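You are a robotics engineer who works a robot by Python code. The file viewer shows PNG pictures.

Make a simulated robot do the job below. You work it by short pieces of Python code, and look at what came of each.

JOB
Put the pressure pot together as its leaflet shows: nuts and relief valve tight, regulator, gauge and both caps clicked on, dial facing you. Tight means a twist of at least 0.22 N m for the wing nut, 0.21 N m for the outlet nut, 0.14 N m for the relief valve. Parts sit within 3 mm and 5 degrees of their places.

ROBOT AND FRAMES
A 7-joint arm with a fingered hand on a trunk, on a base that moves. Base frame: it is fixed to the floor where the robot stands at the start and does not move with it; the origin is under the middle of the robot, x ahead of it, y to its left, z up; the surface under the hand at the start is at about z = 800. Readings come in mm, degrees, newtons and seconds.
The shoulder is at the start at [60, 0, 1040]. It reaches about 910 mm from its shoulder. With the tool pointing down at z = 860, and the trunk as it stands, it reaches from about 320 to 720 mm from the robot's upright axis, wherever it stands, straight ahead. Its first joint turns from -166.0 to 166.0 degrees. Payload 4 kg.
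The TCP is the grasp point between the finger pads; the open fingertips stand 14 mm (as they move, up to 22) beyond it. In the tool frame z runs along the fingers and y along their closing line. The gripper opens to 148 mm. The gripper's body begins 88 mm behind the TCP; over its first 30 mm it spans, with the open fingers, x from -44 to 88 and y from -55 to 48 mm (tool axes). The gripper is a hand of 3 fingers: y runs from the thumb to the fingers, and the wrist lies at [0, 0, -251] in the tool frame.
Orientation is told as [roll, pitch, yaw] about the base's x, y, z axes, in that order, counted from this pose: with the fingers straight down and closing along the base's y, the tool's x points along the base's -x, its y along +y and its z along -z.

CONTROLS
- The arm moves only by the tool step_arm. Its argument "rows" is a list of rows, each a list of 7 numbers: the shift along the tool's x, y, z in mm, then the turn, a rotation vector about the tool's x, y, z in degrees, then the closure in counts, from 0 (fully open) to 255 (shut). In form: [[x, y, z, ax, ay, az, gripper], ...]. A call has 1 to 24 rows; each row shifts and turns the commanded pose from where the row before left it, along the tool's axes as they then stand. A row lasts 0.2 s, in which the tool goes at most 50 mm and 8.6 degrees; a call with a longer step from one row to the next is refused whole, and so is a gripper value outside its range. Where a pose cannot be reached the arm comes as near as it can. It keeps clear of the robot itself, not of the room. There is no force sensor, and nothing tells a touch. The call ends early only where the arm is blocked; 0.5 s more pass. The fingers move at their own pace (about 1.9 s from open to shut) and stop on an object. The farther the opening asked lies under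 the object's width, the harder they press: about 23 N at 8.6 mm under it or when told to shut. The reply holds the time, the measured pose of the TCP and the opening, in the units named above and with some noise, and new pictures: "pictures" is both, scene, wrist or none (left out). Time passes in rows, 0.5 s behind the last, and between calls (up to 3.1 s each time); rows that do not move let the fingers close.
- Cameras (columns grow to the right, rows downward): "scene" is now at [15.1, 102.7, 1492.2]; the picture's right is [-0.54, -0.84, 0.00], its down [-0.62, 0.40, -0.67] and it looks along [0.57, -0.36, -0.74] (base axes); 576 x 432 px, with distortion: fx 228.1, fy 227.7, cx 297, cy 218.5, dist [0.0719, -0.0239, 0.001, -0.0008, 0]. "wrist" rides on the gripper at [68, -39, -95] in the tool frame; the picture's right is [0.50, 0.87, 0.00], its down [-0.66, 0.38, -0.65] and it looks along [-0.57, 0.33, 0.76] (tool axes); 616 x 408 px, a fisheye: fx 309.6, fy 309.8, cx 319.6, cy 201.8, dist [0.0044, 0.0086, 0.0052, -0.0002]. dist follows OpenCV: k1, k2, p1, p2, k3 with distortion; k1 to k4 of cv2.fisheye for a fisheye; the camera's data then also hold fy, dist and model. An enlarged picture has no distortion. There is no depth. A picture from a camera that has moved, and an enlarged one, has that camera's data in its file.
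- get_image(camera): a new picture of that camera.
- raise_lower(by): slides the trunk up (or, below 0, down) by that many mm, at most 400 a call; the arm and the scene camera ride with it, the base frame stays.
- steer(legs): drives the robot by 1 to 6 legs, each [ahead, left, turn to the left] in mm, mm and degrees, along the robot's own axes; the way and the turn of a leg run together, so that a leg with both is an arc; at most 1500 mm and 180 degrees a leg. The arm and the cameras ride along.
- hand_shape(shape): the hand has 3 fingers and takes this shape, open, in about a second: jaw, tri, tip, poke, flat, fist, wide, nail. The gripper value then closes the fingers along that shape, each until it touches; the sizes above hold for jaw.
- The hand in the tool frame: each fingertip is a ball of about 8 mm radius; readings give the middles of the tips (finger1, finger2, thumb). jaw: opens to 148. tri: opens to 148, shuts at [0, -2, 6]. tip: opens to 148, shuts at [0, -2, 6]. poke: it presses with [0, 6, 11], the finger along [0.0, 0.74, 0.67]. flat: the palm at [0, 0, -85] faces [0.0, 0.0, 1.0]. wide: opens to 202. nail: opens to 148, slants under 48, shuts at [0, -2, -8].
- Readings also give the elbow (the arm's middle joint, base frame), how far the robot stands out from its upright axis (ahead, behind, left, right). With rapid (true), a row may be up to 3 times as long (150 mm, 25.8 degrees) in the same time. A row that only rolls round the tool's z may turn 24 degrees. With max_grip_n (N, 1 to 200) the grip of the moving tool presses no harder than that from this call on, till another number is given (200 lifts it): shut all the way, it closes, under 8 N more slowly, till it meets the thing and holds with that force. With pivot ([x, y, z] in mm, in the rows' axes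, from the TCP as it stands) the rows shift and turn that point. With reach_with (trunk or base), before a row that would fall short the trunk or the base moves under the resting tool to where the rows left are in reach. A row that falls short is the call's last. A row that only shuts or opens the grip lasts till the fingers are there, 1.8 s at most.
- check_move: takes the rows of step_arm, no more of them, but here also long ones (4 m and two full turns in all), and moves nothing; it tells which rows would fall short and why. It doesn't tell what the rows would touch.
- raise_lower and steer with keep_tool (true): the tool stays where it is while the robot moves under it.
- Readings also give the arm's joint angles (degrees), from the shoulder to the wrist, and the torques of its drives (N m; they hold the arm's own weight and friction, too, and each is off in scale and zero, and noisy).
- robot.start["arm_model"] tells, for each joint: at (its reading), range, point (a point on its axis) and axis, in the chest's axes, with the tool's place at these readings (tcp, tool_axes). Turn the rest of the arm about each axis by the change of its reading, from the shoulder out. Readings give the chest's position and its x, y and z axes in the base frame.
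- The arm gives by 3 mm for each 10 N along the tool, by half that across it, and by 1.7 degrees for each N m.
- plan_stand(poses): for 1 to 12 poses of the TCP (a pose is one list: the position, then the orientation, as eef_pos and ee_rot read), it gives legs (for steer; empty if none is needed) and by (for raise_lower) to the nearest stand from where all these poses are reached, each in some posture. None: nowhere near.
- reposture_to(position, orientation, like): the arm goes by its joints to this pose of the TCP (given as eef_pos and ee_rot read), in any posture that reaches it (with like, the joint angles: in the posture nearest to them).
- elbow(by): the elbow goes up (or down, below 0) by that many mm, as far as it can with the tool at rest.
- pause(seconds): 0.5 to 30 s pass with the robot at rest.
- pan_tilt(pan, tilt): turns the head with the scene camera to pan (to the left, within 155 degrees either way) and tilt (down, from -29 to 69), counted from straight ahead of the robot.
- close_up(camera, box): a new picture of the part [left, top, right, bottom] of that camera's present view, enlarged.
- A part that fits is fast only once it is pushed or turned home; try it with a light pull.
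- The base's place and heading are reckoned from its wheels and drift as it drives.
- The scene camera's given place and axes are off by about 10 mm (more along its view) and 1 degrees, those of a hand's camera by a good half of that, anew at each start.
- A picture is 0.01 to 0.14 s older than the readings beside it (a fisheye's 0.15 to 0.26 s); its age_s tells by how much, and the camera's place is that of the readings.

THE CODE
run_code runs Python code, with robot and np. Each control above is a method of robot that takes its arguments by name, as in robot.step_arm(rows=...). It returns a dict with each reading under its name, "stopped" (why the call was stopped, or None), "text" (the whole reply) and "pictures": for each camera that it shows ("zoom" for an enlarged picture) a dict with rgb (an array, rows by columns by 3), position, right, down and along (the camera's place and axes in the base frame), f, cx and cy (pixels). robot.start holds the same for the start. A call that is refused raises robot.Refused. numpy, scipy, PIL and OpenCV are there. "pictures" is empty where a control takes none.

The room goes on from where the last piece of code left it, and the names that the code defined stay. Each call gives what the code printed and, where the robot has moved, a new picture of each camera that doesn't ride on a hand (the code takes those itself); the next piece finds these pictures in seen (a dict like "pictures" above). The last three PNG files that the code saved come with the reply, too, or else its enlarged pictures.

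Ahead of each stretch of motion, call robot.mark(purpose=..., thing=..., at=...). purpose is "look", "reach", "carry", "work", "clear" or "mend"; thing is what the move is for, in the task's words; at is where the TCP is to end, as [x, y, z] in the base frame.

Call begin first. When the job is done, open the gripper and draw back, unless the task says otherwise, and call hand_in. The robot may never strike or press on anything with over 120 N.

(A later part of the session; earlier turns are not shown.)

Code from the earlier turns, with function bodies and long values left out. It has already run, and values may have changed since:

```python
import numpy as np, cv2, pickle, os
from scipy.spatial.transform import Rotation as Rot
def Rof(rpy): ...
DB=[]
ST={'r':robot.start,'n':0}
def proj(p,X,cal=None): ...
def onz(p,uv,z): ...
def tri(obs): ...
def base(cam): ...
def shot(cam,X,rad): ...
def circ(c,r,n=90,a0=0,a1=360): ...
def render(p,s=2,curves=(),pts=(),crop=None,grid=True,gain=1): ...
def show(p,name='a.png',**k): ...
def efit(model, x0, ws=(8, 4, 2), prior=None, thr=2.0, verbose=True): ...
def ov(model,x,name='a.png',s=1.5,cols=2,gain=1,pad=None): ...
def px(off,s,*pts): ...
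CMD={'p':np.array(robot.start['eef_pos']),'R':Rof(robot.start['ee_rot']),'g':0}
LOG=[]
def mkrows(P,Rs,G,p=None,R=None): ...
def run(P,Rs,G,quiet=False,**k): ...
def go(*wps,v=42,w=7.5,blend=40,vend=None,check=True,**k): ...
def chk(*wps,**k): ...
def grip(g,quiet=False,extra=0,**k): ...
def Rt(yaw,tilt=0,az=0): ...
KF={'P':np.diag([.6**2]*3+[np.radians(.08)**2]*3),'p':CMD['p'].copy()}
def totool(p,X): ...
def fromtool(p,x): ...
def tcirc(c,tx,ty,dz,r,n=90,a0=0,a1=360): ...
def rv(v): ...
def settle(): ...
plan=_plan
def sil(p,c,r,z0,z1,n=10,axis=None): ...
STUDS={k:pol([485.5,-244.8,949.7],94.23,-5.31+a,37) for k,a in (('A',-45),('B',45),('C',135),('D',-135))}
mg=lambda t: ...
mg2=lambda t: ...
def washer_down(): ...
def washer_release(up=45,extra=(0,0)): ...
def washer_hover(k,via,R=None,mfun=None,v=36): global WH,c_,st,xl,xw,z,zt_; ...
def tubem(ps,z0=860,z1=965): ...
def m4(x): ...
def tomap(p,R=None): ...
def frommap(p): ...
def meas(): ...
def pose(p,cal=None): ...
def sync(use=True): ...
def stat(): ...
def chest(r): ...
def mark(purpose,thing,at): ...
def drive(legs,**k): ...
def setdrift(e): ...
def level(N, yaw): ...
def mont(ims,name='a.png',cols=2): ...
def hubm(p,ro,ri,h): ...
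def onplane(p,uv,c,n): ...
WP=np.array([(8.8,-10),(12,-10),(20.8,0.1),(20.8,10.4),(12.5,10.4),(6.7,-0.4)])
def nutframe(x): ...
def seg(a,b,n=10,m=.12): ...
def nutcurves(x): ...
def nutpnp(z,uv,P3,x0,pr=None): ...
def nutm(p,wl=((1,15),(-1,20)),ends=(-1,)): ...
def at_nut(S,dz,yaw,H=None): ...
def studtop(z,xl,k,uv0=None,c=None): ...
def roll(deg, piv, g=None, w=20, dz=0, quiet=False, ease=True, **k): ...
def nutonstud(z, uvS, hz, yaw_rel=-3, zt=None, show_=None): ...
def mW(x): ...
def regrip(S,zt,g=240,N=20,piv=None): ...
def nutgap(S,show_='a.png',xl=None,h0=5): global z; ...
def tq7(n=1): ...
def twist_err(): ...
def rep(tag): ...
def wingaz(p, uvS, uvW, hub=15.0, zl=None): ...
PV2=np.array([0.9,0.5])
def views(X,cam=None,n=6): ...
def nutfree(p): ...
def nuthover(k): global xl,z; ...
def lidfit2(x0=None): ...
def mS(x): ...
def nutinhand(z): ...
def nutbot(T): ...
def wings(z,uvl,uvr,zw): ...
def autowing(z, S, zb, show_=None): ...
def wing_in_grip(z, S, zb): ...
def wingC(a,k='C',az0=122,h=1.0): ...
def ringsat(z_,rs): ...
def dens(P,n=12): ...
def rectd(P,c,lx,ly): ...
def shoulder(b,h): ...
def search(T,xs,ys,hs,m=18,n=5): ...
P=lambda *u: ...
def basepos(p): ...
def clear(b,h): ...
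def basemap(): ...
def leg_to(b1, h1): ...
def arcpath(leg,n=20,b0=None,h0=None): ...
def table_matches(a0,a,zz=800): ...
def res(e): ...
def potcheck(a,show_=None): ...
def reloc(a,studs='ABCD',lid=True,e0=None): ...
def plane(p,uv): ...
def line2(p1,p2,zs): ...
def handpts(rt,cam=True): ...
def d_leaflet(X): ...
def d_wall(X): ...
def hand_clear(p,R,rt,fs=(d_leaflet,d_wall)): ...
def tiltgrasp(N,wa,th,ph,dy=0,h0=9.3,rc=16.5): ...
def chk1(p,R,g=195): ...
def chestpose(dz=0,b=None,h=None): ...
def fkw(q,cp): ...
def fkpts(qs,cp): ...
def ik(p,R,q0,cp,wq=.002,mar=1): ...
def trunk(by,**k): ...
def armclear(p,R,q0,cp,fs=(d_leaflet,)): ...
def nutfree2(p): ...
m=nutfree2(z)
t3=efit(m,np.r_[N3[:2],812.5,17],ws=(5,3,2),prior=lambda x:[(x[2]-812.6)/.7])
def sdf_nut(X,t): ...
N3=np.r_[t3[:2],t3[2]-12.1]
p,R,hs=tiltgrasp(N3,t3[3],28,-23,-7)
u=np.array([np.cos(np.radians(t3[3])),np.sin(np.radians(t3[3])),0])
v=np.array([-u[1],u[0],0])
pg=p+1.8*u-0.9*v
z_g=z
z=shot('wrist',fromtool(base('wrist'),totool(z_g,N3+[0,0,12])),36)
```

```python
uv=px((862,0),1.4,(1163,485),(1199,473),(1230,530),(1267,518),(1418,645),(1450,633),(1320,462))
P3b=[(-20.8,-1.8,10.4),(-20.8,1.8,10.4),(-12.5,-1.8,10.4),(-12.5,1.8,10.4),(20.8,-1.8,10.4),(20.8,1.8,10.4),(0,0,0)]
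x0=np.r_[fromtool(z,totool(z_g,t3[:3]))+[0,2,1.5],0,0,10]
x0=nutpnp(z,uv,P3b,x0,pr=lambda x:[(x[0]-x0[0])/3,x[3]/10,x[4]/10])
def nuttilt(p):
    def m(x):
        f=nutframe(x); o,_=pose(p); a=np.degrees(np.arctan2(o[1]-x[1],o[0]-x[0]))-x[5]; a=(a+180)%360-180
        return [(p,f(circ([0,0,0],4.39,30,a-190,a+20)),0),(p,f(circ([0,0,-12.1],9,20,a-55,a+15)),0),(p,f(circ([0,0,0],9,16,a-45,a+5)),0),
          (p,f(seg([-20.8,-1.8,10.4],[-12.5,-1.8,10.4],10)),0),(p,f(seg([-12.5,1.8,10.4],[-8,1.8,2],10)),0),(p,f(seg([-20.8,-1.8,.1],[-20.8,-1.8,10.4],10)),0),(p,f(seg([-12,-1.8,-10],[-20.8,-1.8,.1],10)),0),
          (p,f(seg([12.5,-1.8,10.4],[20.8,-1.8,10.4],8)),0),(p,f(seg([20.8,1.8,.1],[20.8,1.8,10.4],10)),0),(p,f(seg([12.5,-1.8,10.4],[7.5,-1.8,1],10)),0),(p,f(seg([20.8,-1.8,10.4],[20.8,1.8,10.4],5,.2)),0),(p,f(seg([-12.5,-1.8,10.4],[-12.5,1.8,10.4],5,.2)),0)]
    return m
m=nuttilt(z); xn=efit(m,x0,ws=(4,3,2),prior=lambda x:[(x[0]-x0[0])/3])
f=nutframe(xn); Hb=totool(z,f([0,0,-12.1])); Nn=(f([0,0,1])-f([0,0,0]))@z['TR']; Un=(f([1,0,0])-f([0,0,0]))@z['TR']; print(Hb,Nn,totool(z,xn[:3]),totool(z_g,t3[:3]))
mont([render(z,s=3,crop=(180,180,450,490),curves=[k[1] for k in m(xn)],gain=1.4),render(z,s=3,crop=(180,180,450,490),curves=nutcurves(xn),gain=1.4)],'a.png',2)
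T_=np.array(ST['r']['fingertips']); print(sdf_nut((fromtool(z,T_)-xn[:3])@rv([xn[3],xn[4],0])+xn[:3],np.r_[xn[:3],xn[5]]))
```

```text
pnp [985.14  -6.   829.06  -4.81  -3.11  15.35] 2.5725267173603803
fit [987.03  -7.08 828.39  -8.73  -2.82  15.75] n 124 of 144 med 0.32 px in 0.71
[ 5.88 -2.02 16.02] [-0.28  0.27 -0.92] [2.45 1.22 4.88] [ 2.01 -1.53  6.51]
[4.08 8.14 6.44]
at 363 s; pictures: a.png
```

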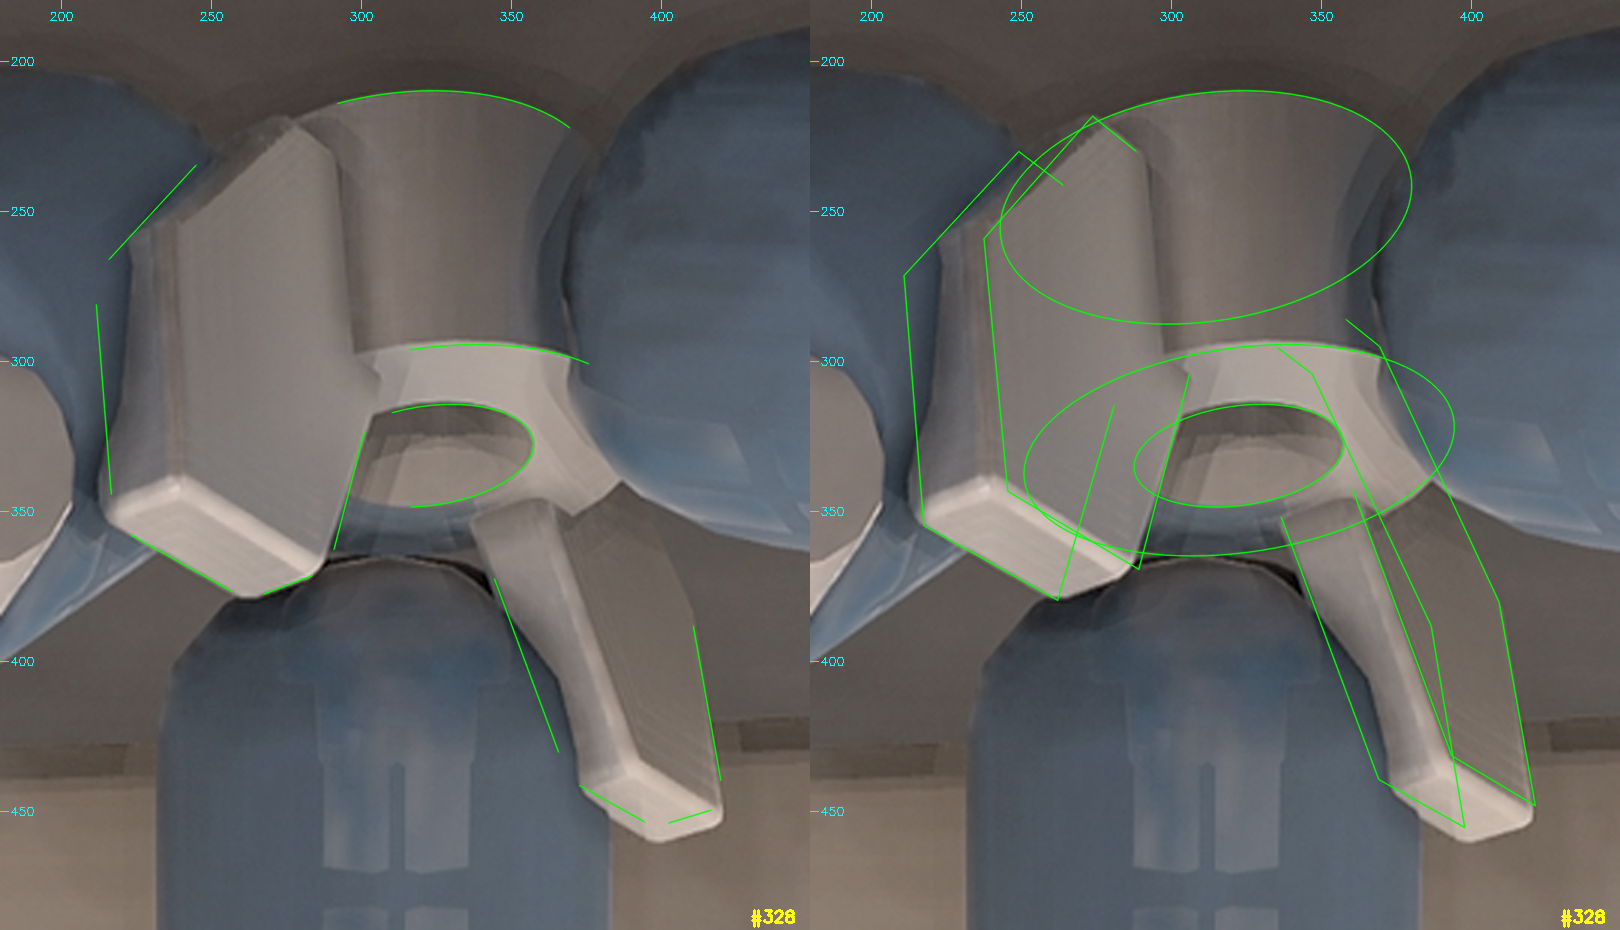

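```python
NM=dict(top=10.4,ro=20.8,t=1.8,ri=12.5,lo=.1)
def nutedges(x,p,nm=None,skip=()):
    # all silhouette/crease edges of the wing nut that face the camera, without self-occluded points
    nm=nm or NM; top,ro,t,ri,lo=[nm[k] for k in('top','ro','t','ri','lo')]
    f=nutframe(x); Q=rv([x[3],x[4],0])@rv([0,0,x[5]]); oc=(pose(p)[0]-x[:3])@Q; a=np.degrees(np.arctan2(oc[1],oc[0])); sg=1 if oc[1]>0 else -1
    C=[circ([0,0,0],4.39,40),circ([0,0,-12.1],9,30,a-80,a+80),circ([0,0,0],9,60,0,360)]
    for s in (1,-1):
        C+=[seg([s*ri,-sg*t,top],[s*ro,-sg*t,top],10),seg([s*ri,-sg*t,top],[s*7.5,-sg*t,1.1],10) if s*oc[0]<30 else seg([s*ri,sg*t,top],[s*7.5,sg*t,1.1],10),
            seg([s*12,sg*t,-10],[s*ro,sg*t,lo],10),seg([s*ro,(sg if s*oc[0]<ro else -sg)*t,lo],[s*ro,(sg if s*oc[0]<ro else -sg)*t,top],10)]
    return C,f,oc
def visible(C,oc,balls=None):
    out=[]
    for c in C:
        d=oc-c; d/=np.linalg.norm(d,axis=1)[:,None]; ok=np.ones(len(c),bool)
        for s_ in np.arange(1.5,45,1.0):
            Y=c+s_*d; r_=np.hypot(Y[:,0],Y[:,1]); u=np.abs(Y[:,0]); h=Y[:,2]
            ins=((r_<8.7)&(r_>4.6)&(h<-.3)&(h>-11.8))|((np.abs(Y[:,1])<1.6)&(u<20.5)&(h<10.1)&(h>-9.7)&(h>-10+(u-12)*1.15+.4)&(u>6.7+(h+.4)*.537+.3))
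            ok&=~ins
        out.append(ok)
    return out
def nutmodel(p,x0,hand=False,fix=None):
    C,f,oc=nutedges(x0,p); ok=visible(C,oc)
    if hand is not False:
        o=pose(p)[0]
        for c,k in zip(C,ok):
            X=f(c); d=o-X; L=np.linalg.norm(d,axis=1); d/=L[:,None]
            for B in hand:
                t_=np.clip(np.sum((B[:3]-X)*d,1),0,L-25); k&=np.linalg.norm(X+t_[:,None]*d-B[:3],axis=1)>B[3]
    runs=[]
    for i,k in enumerate(ok):
        idx=np.where(k)[0]
        for g in np.split(idx,np.where(np.diff(idx)>1)[0]+1):
            if len(g)>=4: runs.append((i,g))
    def m(x,nm=None):
        C,f,_=nutedges(np.r_[x[:6]],p,nm); return [(p,f(C[i][g]),0) for i,g in runs]
    return m
X0={324:np.r_[t3[:3],0,0,t3[3]],262:np.r_[332.9,-580.63,812.8,0,0,252.5],191:np.r_[446.12,-407.9,812.84,0,0,-48]}
MS={i:nutmodel(DB[i],X0[i]) for i in X0}
def mj(y):
    nm=dict(zip(('top','ro','t','ri','lo'),y[:5])); M=[]
    for j,i in enumerate(X0): v=y[5+4*j:9+4*j]; M+=MS[i](np.r_[v[:3],0,0,v[3]],nm)
    return M
y=efit(mj,np.r_[10.6,20.8,1.8,12.5,.1,np.concatenate([X0[i][[0,1,2,5]] for i in X0])],ws=(4,3,2))
NM=dict(zip(('top','ro','t','ri','lo'),y[:5])); ov(mj,y,'a.png',cols=3,gain=1.4,pad=15)
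```

```text
fit [  10.86   20.89    1.74   12.02    0.11 1061.33  -31.65  812.39   18.8   332.91 -580.65  812.79  252.73  446.09 -407.93  812.9   -48.02] n 537 of 586 med 0.13 px in 0.92
montage scaled 0.8809523809523809
at 363 s; pictures: a.png
```

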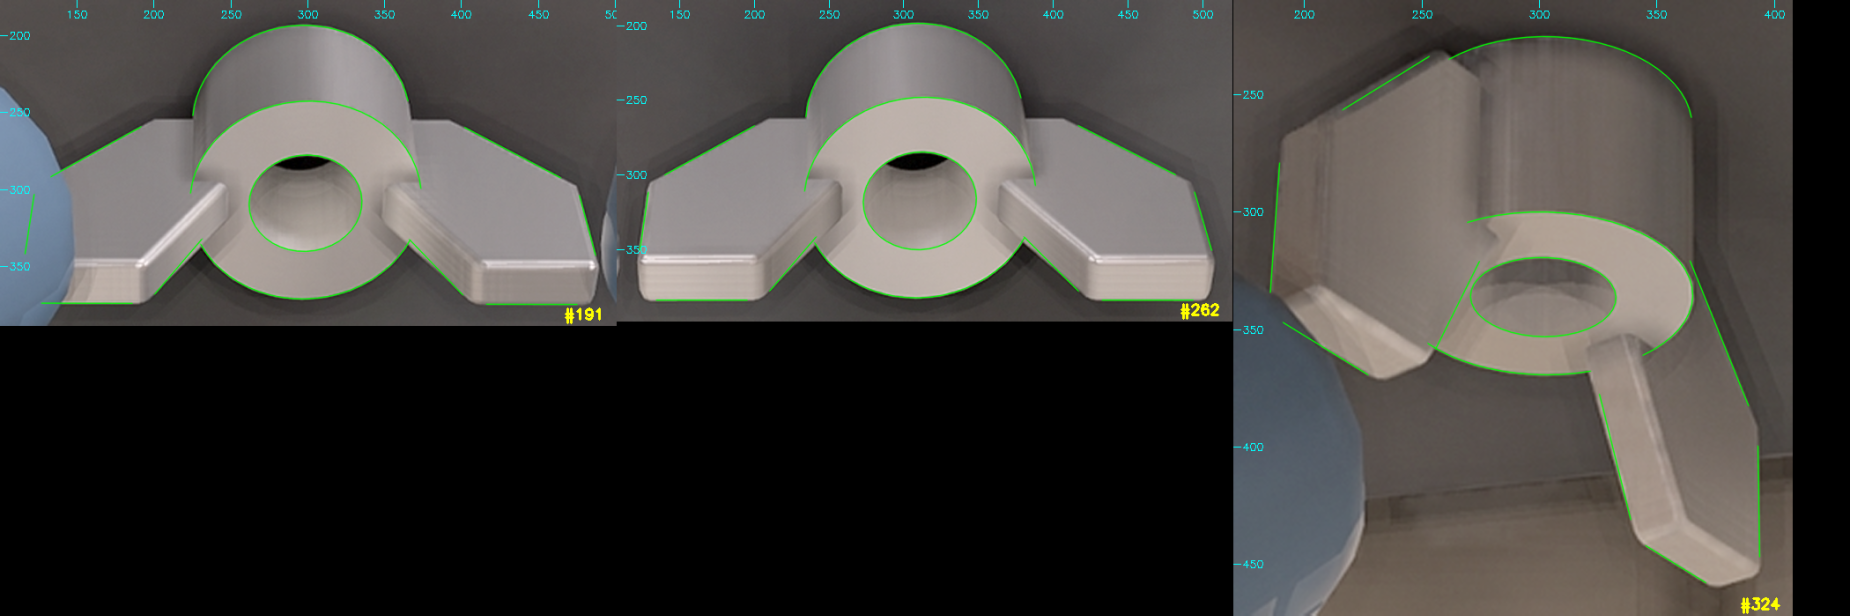

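```python
def fingerballs(p,tips=None,R=8.6):
    tips=p['tips'] if tips is None else tips; L=[]
    for t_,al in zip(tips,(30,150,270)):
        u=np.array([np.cos(np.radians(al)),np.sin(np.radians(al)),-1.])
        for s_ in np.arange(0,18,3.): L.append(np.r_[fromtool(p,t_+u*s_),R+s_*.1])
    return np.array(L)
def nuthand(z,x0,extra=(),show_='a.png'):
    x=x0.copy()
    for ws in ((6,4),(3,2)):
        m=nutmodel(z,x,fingerballs(z)); x=efit(m,x,ws=ws,prior=lambda y:np.r_[(y[:3]-x0[:3])/3,(y[3:5]-x0[3:5])/8],verbose=ws[0]==3)
    f=nutframe(x); Hb=totool(z,f([0,0,-12.1])); Nn=(f([0,0,1])-f([0,0,0]))@z['TR']; print('Hb',Hb,'N',np.round(Nn,3),'top',totool(z,x[:3]))
    print('tips to nut',sdf_nut((fromtool(z,z['tips'])-x[:3])@rv([x[3],x[4],0])+x[:3],np.r_[x[:3],x[5]]))
    uv=proj(z,x[:3])[0]
    if show_: show(z,show_,s=3,crop=(uv[0]-170,uv[1]-150,uv[0]+170,uv[1]+160),curves=[k[1] for k in m(x)],gain=1.4)
    return x,Hb,Nn
xn,Hb,Nn=nuthand(z,np.r_[986.3,-6.8,828.6,-6,-3,15.5])
```

```text
fit [987.41  -7.19 828.15  -7.51  -4.33  16.41] n 95 of 115 med 0.11 px in 0.89
Hb [ 5.7  -1.48 16.51] N [-0.28  0.23 -0.93] top [2.25 1.37 5.27]
tips to nut [4.2  7.99 6.7 ]
at 363 s; pictures: a.png
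```

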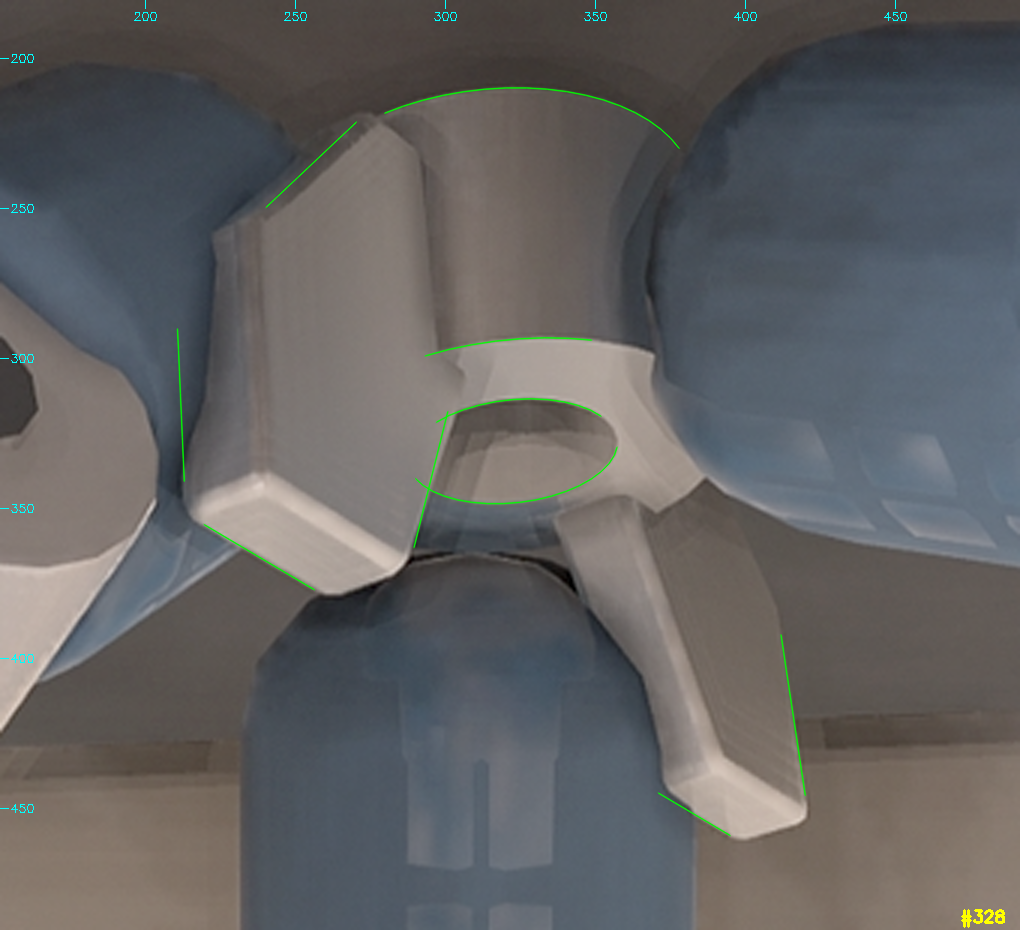

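```python
def levelR(N,lean_az):
    # orientation with the held part's axis N (tool frame) upright and the wrist leaning toward lean_az
    N=np.array(N)/np.linalg.norm(N); R0=Rt(0); v=R0@N; ax=np.cross(v,[0,0,1.]); R=rv(ax/np.linalg.norm(ax)*np.degrees(np.arccos(v[2])))@R0
    l=-R[:,2]; return rv([0,0,lean_az-np.degrees(np.arctan2(l[1],l[0]))])@R
print(np.degrees(np.arctan2(-CMD['R'][1,2],-CMD['R'][0,2])))
RD=levelR(Nn,245); SD=STUDS['D']+[0,0,1.0]; pD=SD+[0,0,16]-RD@Hb
R1=rv([0,0,8])@CMD['R']
wps=[([800,15,905],R1),([690,-90,1030],levelR(Nn,190)),([560,-300,1045],levelR(Nn,220)),(pD+[20,-8,14],levelR(Nn,242)),(pD,RD)]
P_,Rs_,G_=plan(wps,blend=60); print(np.round(np.min([hand_clear(a_,b_,15) for a_,b_ in zip(P_,Rs_)],0))); chk(*wps,blend=60)
go(*wps,blend=60,vend=5); settle(); sync()
z=shot('wrist',fromtool(base('wrist'),Hb)+[0,0,-6],42); a=shot('scene',SD+[0,0,12],40)
mont([render(z,s=1.45,gain=1.3,curves=[circ(SD,3)]),render(a,s=1.6,curves=[circ(SD,3)])],'a.png',2)
```

```text
157.0
[ 20. 108.  25.]
21 rows: would fall short: row 13, 14, 15, 16, 17, 18, 19, 20, 21 (row 13: the arm would meet the robot's body; short by 10.0 mm and 1.0 degrees; another posture of the arm reaches the last pose; with reach_with the robot looks for a place from which the rows are in reach)
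fingertips at the last pose, as now bent (base frame): [[400.0, -305.0, 1014.0], [422.0, -296.0, 1022.0], [422.0, -318.0, 1013.0]]
t 366.6 pos [ 629.48 -186.84 1036.6 ] rot [ 14.   -16.7  -17.81] err [214.72 120.23  15.58] [ -0.19  -0.18 -41.22] gap 17.9 g 228 
  q [-32.4, -75.7, -64.5, 131.5, -66.7, 77.2, -39.4] tq [-0.26, 11.65, 6.18, -3.63, -0.05, -0.31, 0.01] 
  tips [[13.8, 7.8, 4.5], [-12.0, 7.3, 3.6], [-0.4, -14.3, 4.8]] chest [259.7, -98.6, 1107.0]
at 367 s; pictures: scene, a.png
```

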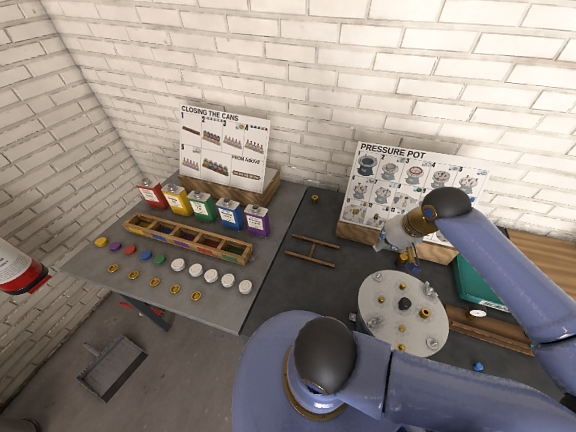

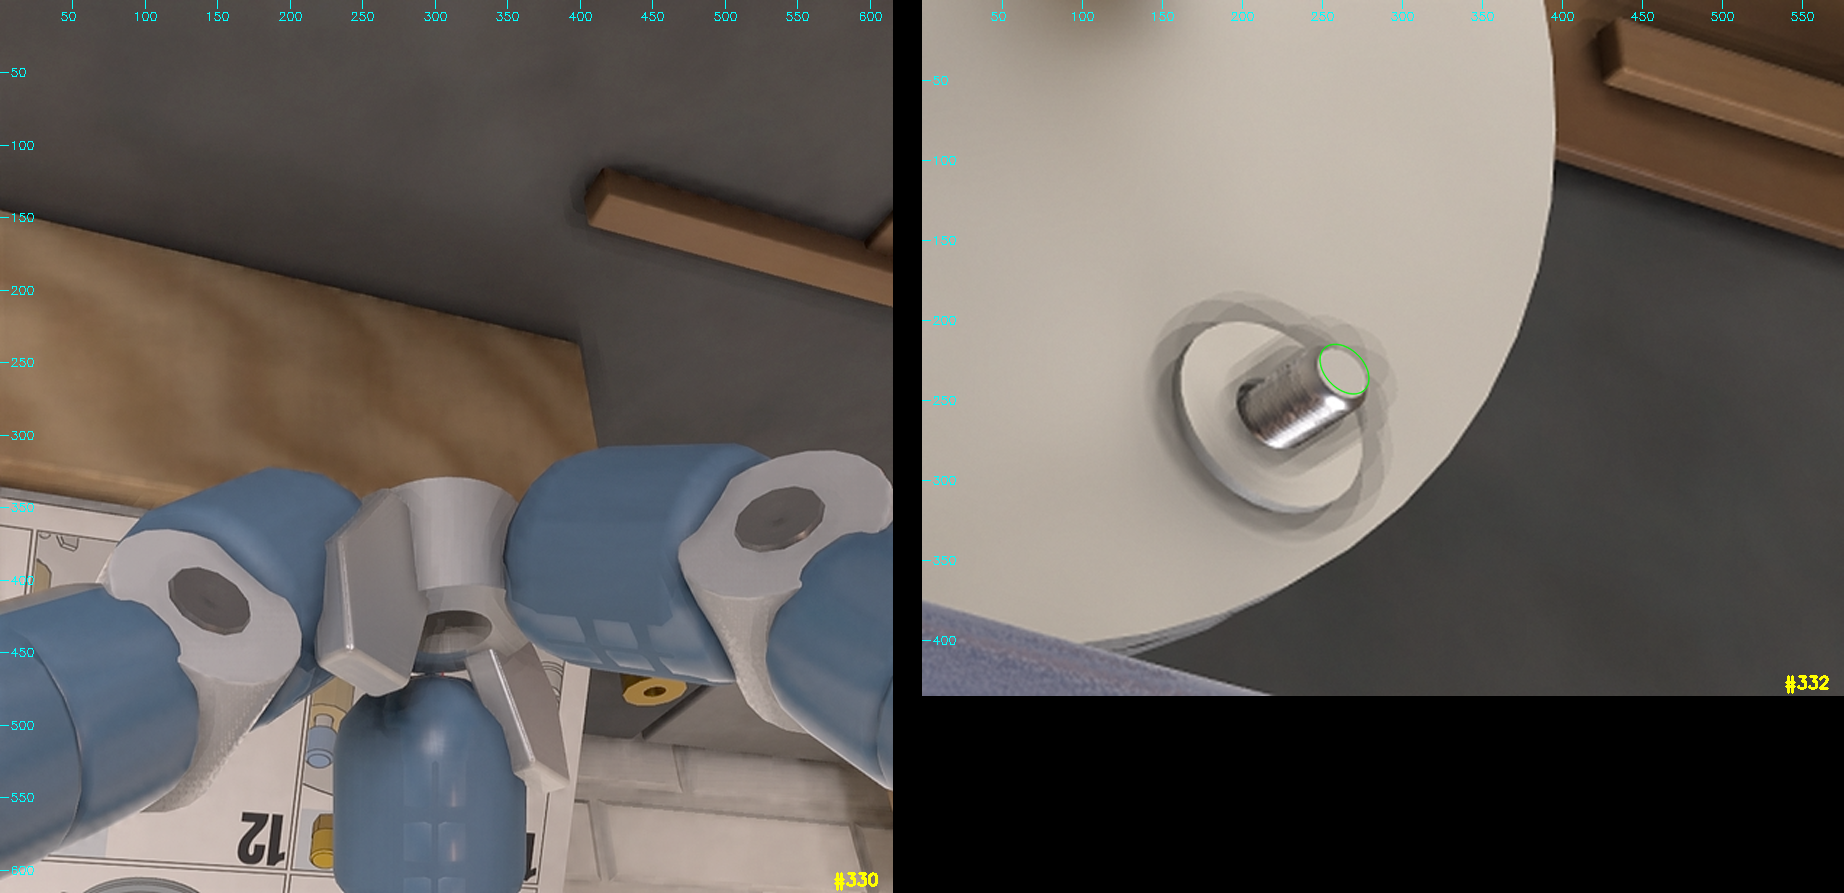

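```python
ms=[tomap(l['eef_pos'],Rof(l['ee_rot'])) for l in LOG[-2:]]
CMD['p']=np.mean([m_[0] for m_ in ms],0); CMD['R']=Rot.from_matrix(np.array([m_[1] for m_ in ms])).mean().as_matrix()
KF['P']=np.diag([.8**2]*3+[np.radians(.12)**2]*3); KF['p']=CMD['p'].copy(); stat(); print(ST['r']['elbow'])
_go=go
def chkrows(P,Rs,G,p=None,R=None):
    n=len(P); idx=np.unique(np.linspace(0,n-1,min(n,24)).round().astype(int))
    return robot.check_move(rows=mkrows(P[idx],Rs[idx],G[idx],p,R))['text'].split('\n')[0]
def go(*wps,v=42,w=7.5,blend=40,vend=None,force=False,**k):
    P,Rs,G=plan(wps,v,w,blend,vend)
    if not force and 'reach_with' not in k:
        t=chkrows(P,Rs,G); assert t.startswith('every row'),t
    return run(P,Rs,G,**k)
SB=STUDS['B']+[0,0,1.0]
for la in (150,200,245,290,330):
    RB=levelR(Nn,la); pB=SB+[0,0,16]-RB@Hb; print(la,chkrows(*plan([(pB,RB)]))[:200])
for y0 in (0,-60,-120):
    wps=[(SB+[0,0,30],Rt(y0))]+[(SB+[0,0,0],Rt(y0-60*k)) for k in range(1,5)]
    print(y0,chkrows(*plan(wps))[:220])
```

```text
t 367.1 pos [ 629.48 -186.74 1036.6 ] rot [ 13.9  -16.7  -17.81] err [-0.    0.05  0.  ] [-0.05  0.01 -0.01] gap 17.9 g 228 
  q [-32.4, -75.6, -64.6, 131.5, -66.6, 77.2, -39.4] tq [0.1, 11.19, 6.36, -3.36, -0.12, -0.34, -0.01] 
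  tips [[13.8, 7.8, 4.5], [-12.0, 7.3, 3.6], [-0.4, -14.3, 4.8]] chest [259.6, -98.7, 1107.0] 
[266.2, -379.0, 1208.1]
150 would fall short: row 7, 8 (row 7: joint 4 at its end (1 is at the shoulder); short by 6.0 mm and 3.0 degrees; the last pose is in reach with the trunk moved by -50.0 mm; with reach_with the robot loo
200 would fall short: row 2, 3, 4 (row 2: the arm would meet the robot's body; short by 24.0 mm and 1.0 degrees; another posture of the arm reaches the last pose; with reach_with the robot looks for a pla
245 would fall short: row 3, 4, 5, 6, 7 (row 3: the arm would meet the robot's body; short by 12.0 mm and 7.0 degrees; another posture of the arm reaches the last pose; with reach_with the robot looks for
290 every row is in reach
330 every row is in reach
0 would fall short: row 24 (row 24: the arm would meet the robot's body; short by 0.0 mm and 6.0 degrees; another posture of the arm reaches the last pose; with reach_with the robot looks for a place from which the rows ar
-60 would fall short: row 19, 20, 21, 22, 23, 24 (row 19: the arm would meet the robot's body; short by 0.0 mm and 9.0 degrees; another posture of the arm reaches the last pose; with reach_with the robot looks for a place fr
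-120 would fall short: row 16, 17, 18, 19, 20, 21, 22, 23, 24 (row 16: the arm would meet the robot's body; short by 0.0 mm and 15.0 degrees; another posture of the arm reaches the last pose; with reach_with the robot looks f
at 367 s; pictures: scene
```

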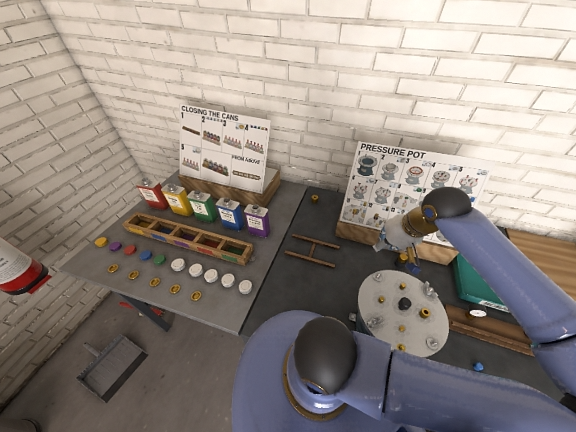

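```python
import matplotlib.path as mp_ if False else None
```

```text
Traceback (most recent call last):
  File "code186", line 1
    import matplotlib.path as mp_ if False else None
                                  ^^
SyntaxError: invalid syntax
at 367 s; pictures: none, as the robot has not moved
```

```python
PT={'B':STUDS['B'][:2],'C':STUDS['C'][:2],'D':STUDS['D'][:2],'V':np.array([430.,-239.5]),'O':np.array([480.3,-295.7]),'blue':np.array([445.6,-491.8])}
FAR={'wn4':np.array([965,-540.]),'red':np.array([941.5,-586.5]),'relief':np.array([950,-681.])}
for h in range(-70,21,10):
    best=None
    for y in np.arange(-520,-280,5.):
        for x in np.arange(230,90,-3.):
            if min(clear(np.array([x,y]),h))>=14:
                s_=shoulder([x,y],h); d=np.linalg.norm(s_-FAR['wn4'])+.5*np.linalg.norm(s_-FAR['relief'])
                if best is None or d<best[0]: best=(d,x,y)
                break
    _,x,y=best; s_=shoulder([x,y],h)
    print(h,(x,y),{k:round(np.linalg.norm(v-s_)) for k,v in FAR.items()},{k:(round(np.linalg.norm(v-s_)),round(np.degrees(np.arctan2(*(v-s_)[::-1]))-h)) for k,v in PT.items()})
print(onz(DB[192],px(0,2.5,(1030,630),(1210,550),(1345,482)),800))
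print(views([350,-625,100],n=12))
```

```text
-70 (np.float64(176.0), np.float64(-385.0)) {'wn4': 775, 'red': 759, 'relief': 791} {'B': (443, 105), 'C': (353, 120), 'D': (256, 102), 'V': (309, 111), 'O': (319, 97), 'blue': (254, 59)}
-60 (np.float64(182.0), np.float64(-395.0)) {'wn4': 759, 'red': 743, 'relief': 774} {'B': (434, 97), 'C': (348, 112), 'D': (246, 95), 'V': (301, 104), 'O': (308, 89), 'blue': (238, 49)}
-50 (np.float64(170.0), np.float64(-380.0)) {'wn4': 765, 'red': 750, 'relief': 784} {'B': (425, 85), 'C': (334, 99), 'D': (238, 81), 'V': (289, 90), 'O': (301, 76), 'blue': (246, 34)}
-40 (np.float64(176.0), np.float64(-395.0)) {'wn4': 751, 'red': 736, 'relief': 769} {'B': (418, 77), 'C': (331, 92), 'D': (230, 74), 'V': (285, 83), 'O': (293, 68), 'blue': (231, 25)}
-30 (np.float64(164.0), np.float64(-390.0)) {'wn4': 759, 'red': 744, 'relief': 779} {'B': (415, 65), 'C': (324, 80), 'D': (228, 60), 'V': (280, 70), 'O': (292, 55), 'blue': (241, 13)}
-20 (np.float64(149.0), np.float64(-385.0)) {'wn4': 771, 'red': 758, 'relief': 794} {'B': (416, 52), 'C': (321, 67), 'D': (231, 46), 'V': (279, 56), 'O': (296, 42), 'blue': (255, 0)}
-10 (np.float64(152.0), np.float64(-395.0)) {'wn4': 766, 'red': 753, 'relief': 789} {'B': (411, 42), 'C': (317, 57), 'D': (226, 36), 'V': (275, 47), 'O': (291, 32), 'blue': (250, -10)}
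0 (np.float64(146.0), np.float64(-380.0)) {'wn4': 776, 'red': 764, 'relief': 803} {'B': (403, 29), 'C': (302, 43), 'D': (220, 20), 'V': (264, 32), 'O': (287, 17), 'blue': (264, -25)}
10 (np.float64(140.0), np.float64(-360.0)) {'wn4': 789, 'red': 779, 'relief': 821} {'B': (395, 15), 'C': (287, 28), 'D': (219, 2), 'V': (256, 15), 'O': (286, 1), 'blue': (285, -40)}
20 (np.float64(149.0), np.float64(-370.0)) {'wn4': 783, 'red': 773, 'relief': 815} {'B': (389, 5), 'C': (282, 19), 'D': (212, -8), 'V': (250, 6), 'O': (280, -9), 'blue': (279, -51)}
[[  300.98  -701.53   800.  ]
 [  246.18 -1139.06   800.  ]
 [  207.59 -1569.44   800.  ]]
[(np.float64(0.93), 232, 'wrist'), (np.float64(0.38), 263, 'wrist'), (np.float64(0.37), 261, 'wrist'), (np.float64(0.33), 80, 'wrist'), (np.float64(0.33), 73, 'wrist'), (np.float64(0.33), 71, 'wrist'), (np.float64(0.3), 293, 'wrist'), (np.float64(0.3), 152, 'wrist'), (np.float64(0.3), 104, 'wrist'), (np.float64(0.3), 99, 'wrist'), (np.float64(0.3), 74, 'wrist'), (np.float64(0.3), 72, 'wrist')]
at 367 s; pictures: none, as the robot has not moved
```

```python
RB=levelR(Nn,292); pB=SB+[0,0,15]-RB@Hb
mark('carry','wing nut',SB+[0,0,0])
go((pB+[8,0,12],levelR(Nn,280)),(pB,RB),vend=5,w=8.3,blend=15); settle(); sync()
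z=shot('wrist',fromtool(base('wrist'),Hb)+[0,0,-4],42); a=shot('scene',SB+[0,0,12],40)
mont([render(z,s=1.45,gain=1.3,curves=[circ(SB,3)]),render(a,s=1.6,curves=[circ(SB,3)])],'a.png',2)
```

```text
t 370.2 pos [ 560.37 -185.58 1019.9 ] rot [ 14.3  -16.8   70.19] err [-0.37 -0.83 -0.12] [ 0.28 -0.   -0.14] gap 18.5 g 228 
  q [-35.0, -69.1, -76.7, 120.0, -43.5, 89.9, -139.2] tq [0.07, 12.36, 6.81, -3.04, 0.36, 0.02, 0.02] 
  tips [[13.8, 7.8, 4.5], [-12.0, 7.3, 3.6], [-0.4, -14.3, 4.8]] chest [259.7, -98.7, 1107.2]
at 371 s; pictures: scene, a.png
```

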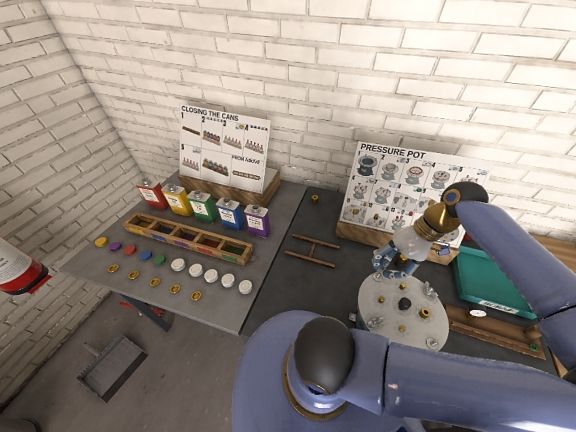

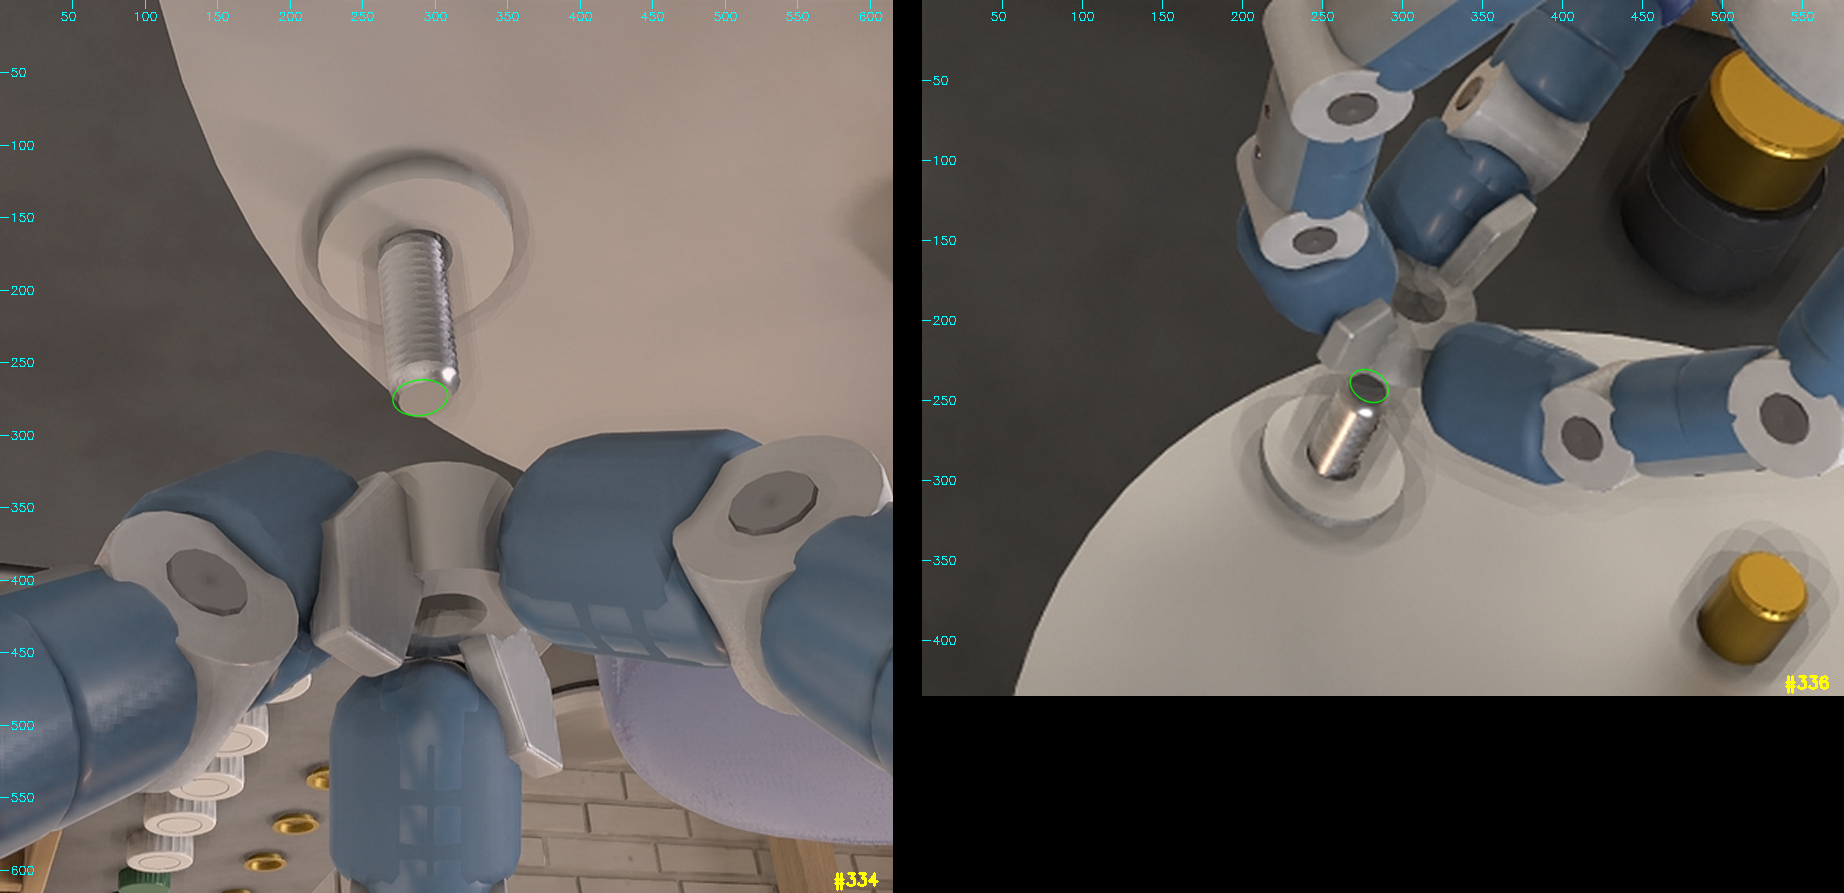

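```python
def cen_fit(p,c,r,n=30,tilt=(0,0),a0=0,a1=360):
    x=efit(lambda x:[(p,tcirc([x[0],x[1],c[2]],tilt[0],tilt[1],0,r,n,a0,a1),0)],c[:2],ws=(4,2.5,1.5),verbose=False); return proj(p,[x[0],x[1],c[2]])[0]
us=cen_fit(z,onz(z,px(0,1.45,(423,397)),SB[2])[0],3.0); ua=cen_fit(a,onz(a,px((922,0),1.6,(1369,388)),SB[2])[0],2.95)
S,e=tri([(z,us),(a,ua)]); print('stud',S,e)
Rn=CMD['R']@np.linalg.inv(DB[328]['TR']); Q=Rn@rv([xn[3],xn[4],0])@rv([0,0,xn[5]]); az_=np.degrees(np.arctan2(Q[1,0],Q[0,0]))
x1,Hb1,Nn1=nuthand(z,np.r_[fromtool(z,[2.25,1.37,5.27]),0,0,az_],show_='b.png')
un=proj(z,x1[:3])[0]; una=cen_fit(a,onz(a,px((922,0),1.6,(1420,303)),x1[2])[0],4.39,40)
Ntop,e=tri([(z,un),(a,una)]); print('nut top',Ntop,e,'single view',x1[:3])
Nb=Ntop+(nutframe(x1)([0,0,-12.1])-x1[:3]); print('bottom - stud',Nb-S)
show(a,'a.png',s=4,crop=(200,110,400,330),curves=[circ(onz(a,ua,SB[2])[0],2.95),circ(onz(a,una,x1[2])[0],4.39)],gain=1.2)
```

```text
stud [ 557.23 -184.34  987.6 ] [0.05, 0.05]
fit [ 558.07 -184.6  1015.13   -0.04   -0.99  136.68] n 101 of 119 med 0.15 px in 0.84
Hb [ 5.25 -1.72 16.24] N [-0.28  0.25 -0.93] top [1.86 1.33 5.03]
tips to nut [4.54 7.55 6.49]
nut top [ 558.01 -184.64 1015.1 ] [0.08, 0.08] single view [ 558.07 -184.6  1015.13]
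bottom - stud [ 0.99 -0.31 15.41]
at 371 s; pictures: b.png, a.png
```

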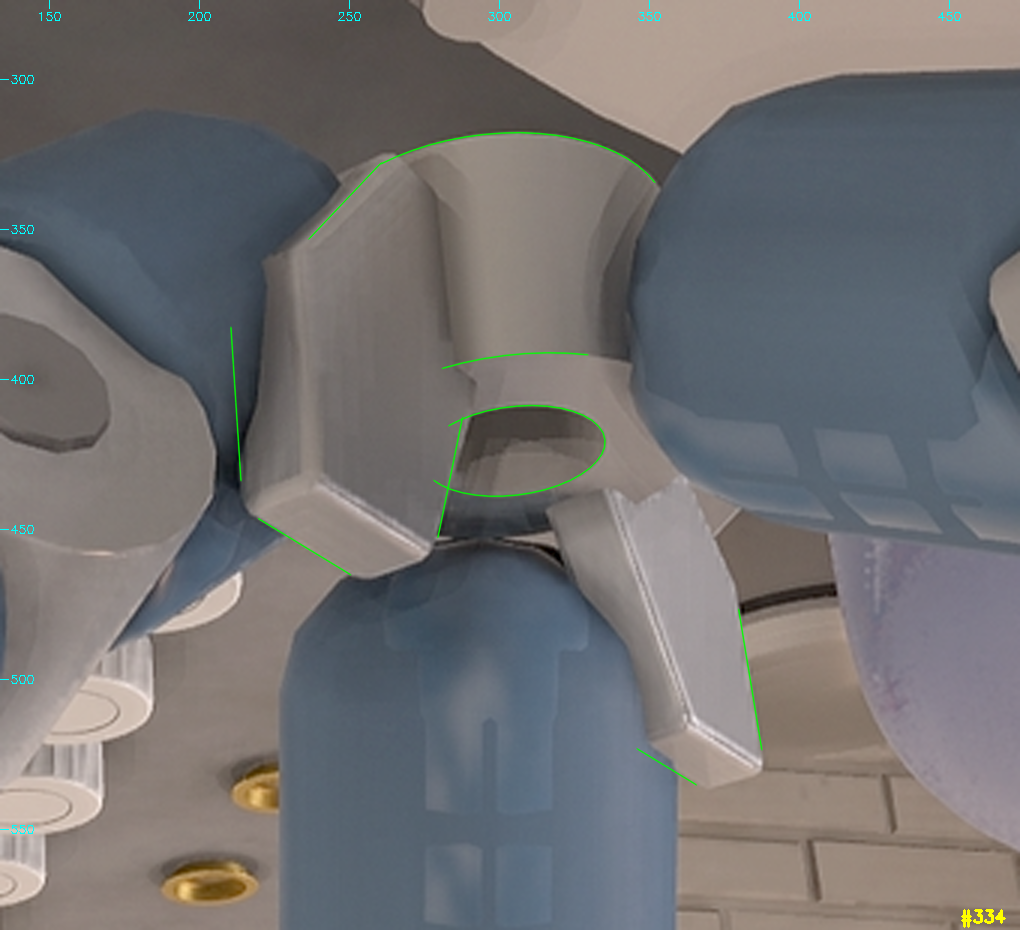

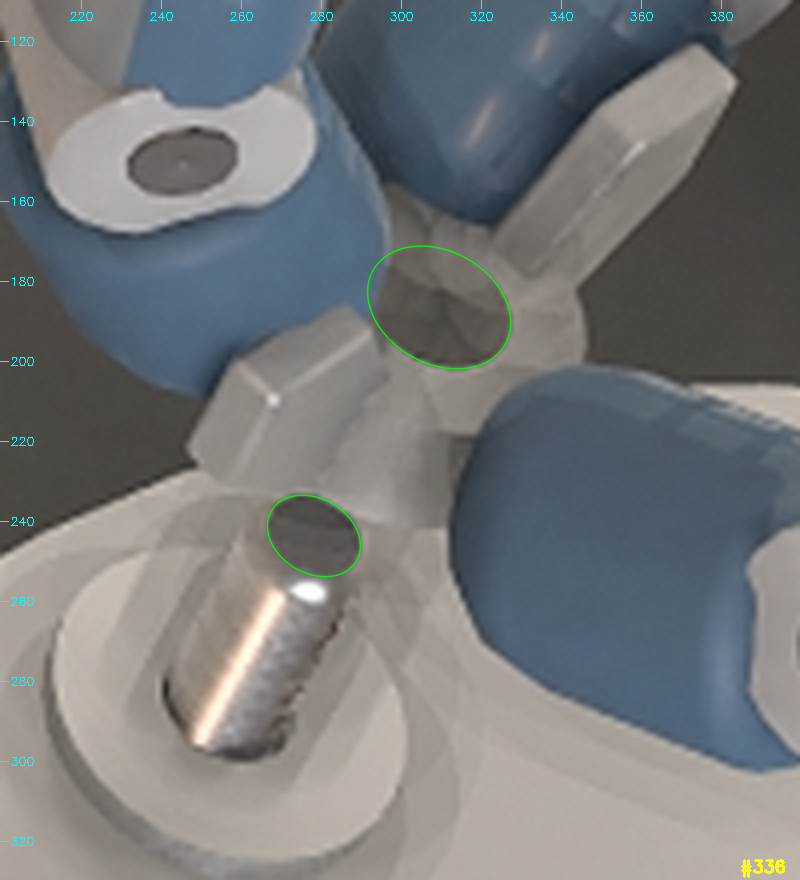

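```python
d=S-Nb; p0=CMD['p']+[d[0],d[1],0]; SB=S.copy()
mark('carry','wing nut',p0+[0,0,d[2]-16])
go((p0+[0,0,d[2]+3],None),(p0+[0,0,d[2]-16.2],None),v=6,vend=2,blend=2); settle()
z=shot('wrist',SB+[0,0,-8],36); a=shot('scene',SB+[0,0,-5],40)
mont([render(z,s=1.45,gain=1.3,curves=[circ(SB,3)]),render(a,s=1.6,curves=[circ(SB,3)])],'a.png',2)
wa=x1[5]
for y0 in (wa+60-120,wa+60-180,wa+120-180):
    y0=(y0+180)%360-180
    for n in (4,5,6):
        wps=[(SB+[0,0,-3],Rt(y0))]+[(SB+[0,0,-3],Rt(y0-60*k)) for k in range(1,n+1)]
        print(round(y0),n*60,chkrows(*plan(wps))[:170])
```

```text
t 373.2 pos [ 560.17 -185.48  989.4 ] rot [ 14.4  -16.7   70.09] err [ 0.54 -0.79  0.98] [ 0.15  0.11 -0.13] gap 18.0 g 228 
  q [-34.8, -67.6, -82.4, 122.2, -45.0, 84.3, -141.6] tq [-0.26, 11.98, 7.66, -3.47, 0.57, -0.55, -0.02] 
  tips [[15.4, 9.4, 5.1], [-12.1, 8.1, 4.1], [-0.4, -14.3, 4.8]] chest [259.5, -98.8, 1106.9] 
77 240 every row is in reach
77 300 every row is in reach
77 360 every row is in reach
17 240 every row is in reach
17 300 every row is in reach
17 360 every row is in reach
77 240 every row is in reach
77 300 every row is in reach
77 360 every row is in reach
at 374 s; pictures: scene, a.png
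```

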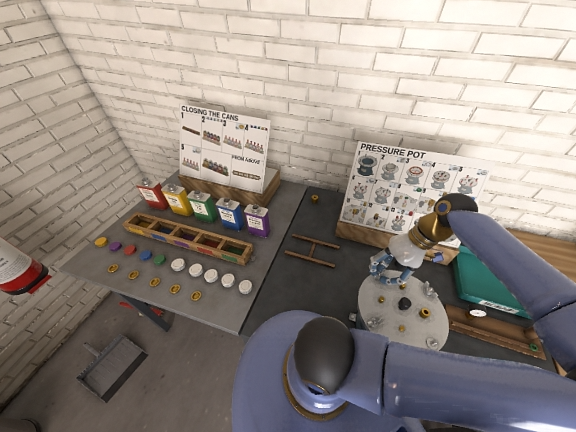

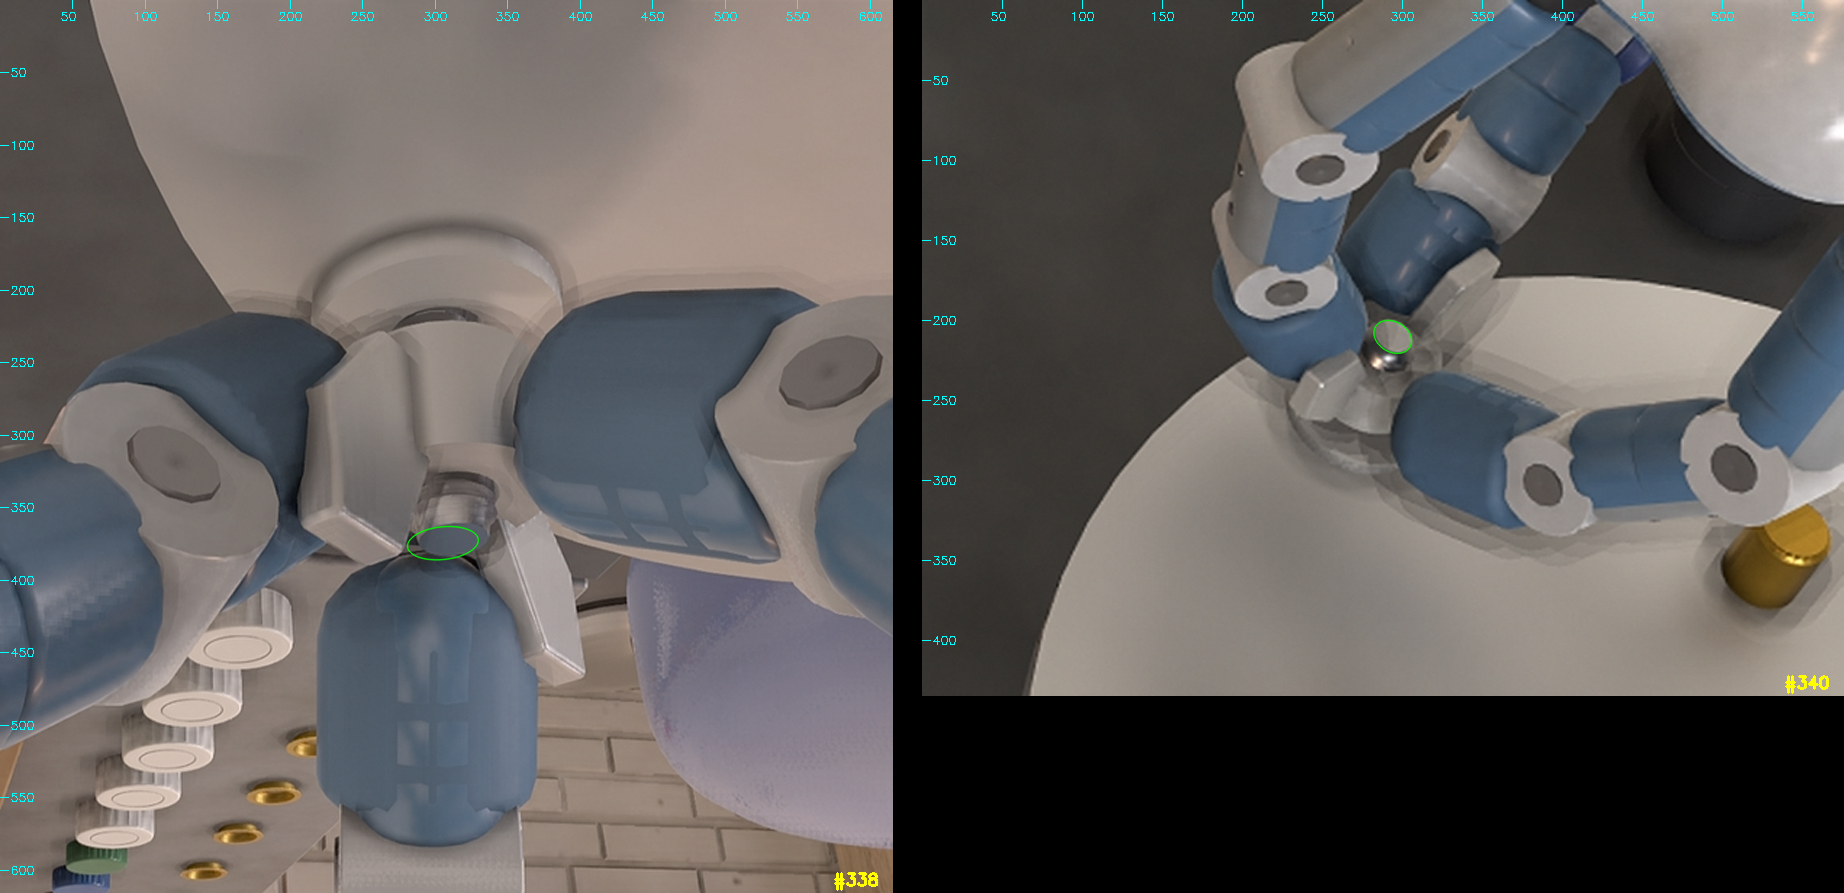

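```python
LZ=SB[2]-24.1; R=Rt(wa-60); p=np.r_[SB[:2],0]-R@np.r_[PV2,0]; p[2]=nutbot(0)+14.4
mark('work','wing nut',p)
grip(198,quiet=True)
go((p,R,200),w=8,v=10,quiet=True)
grip(230,max_grip_n=12,quiet=True); settle(); rep('0')
z=shot('wrist',fromtool(base('wrist'),[0,0,8]),34); show(z,'b.png',s=1.5); stat()
print(robot.check_move(rows=[[0,0,0,0,0,20,230]]*21)['text'][:200])
```

```text
0 tq7 0.0 q7 -132.9 lag -0.01 gap 17.7 [[14.2, 8.2, 5.3], [-11.6, 6.7, 4.8], [0.4, -13.4, 5.1]]
t 378.4 pos [ 558.87 -184.39  986.4 ] rot [ 0.5  -0.1  76.69] err [ 0.94 -0.8   0.6 ] [0.21 0.46 0.01] gap 17.7 g 230 
  q [-32.8, -57.7, -75.8, 135.4, -57.1, 76.7, -132.9] tq [0.07, 9.44, 5.69, -4.1, -0.24, -0.15, 0.0] 
  tips [[14.2, 8.2, 5.3], [-11.6, 6.7, 4.8], [0.4, -13.4, 5.1]] chest [259.5, -98.6, 1106.9] 
every row is in reach
fingertips at the last pose, as now bent (base frame): [[544.0, -182.0, 981.0], [569.0, -175.0, 981.0], [563.0, -199.0, 981.0]]
at 378 s; pictures: scene, b.png
```

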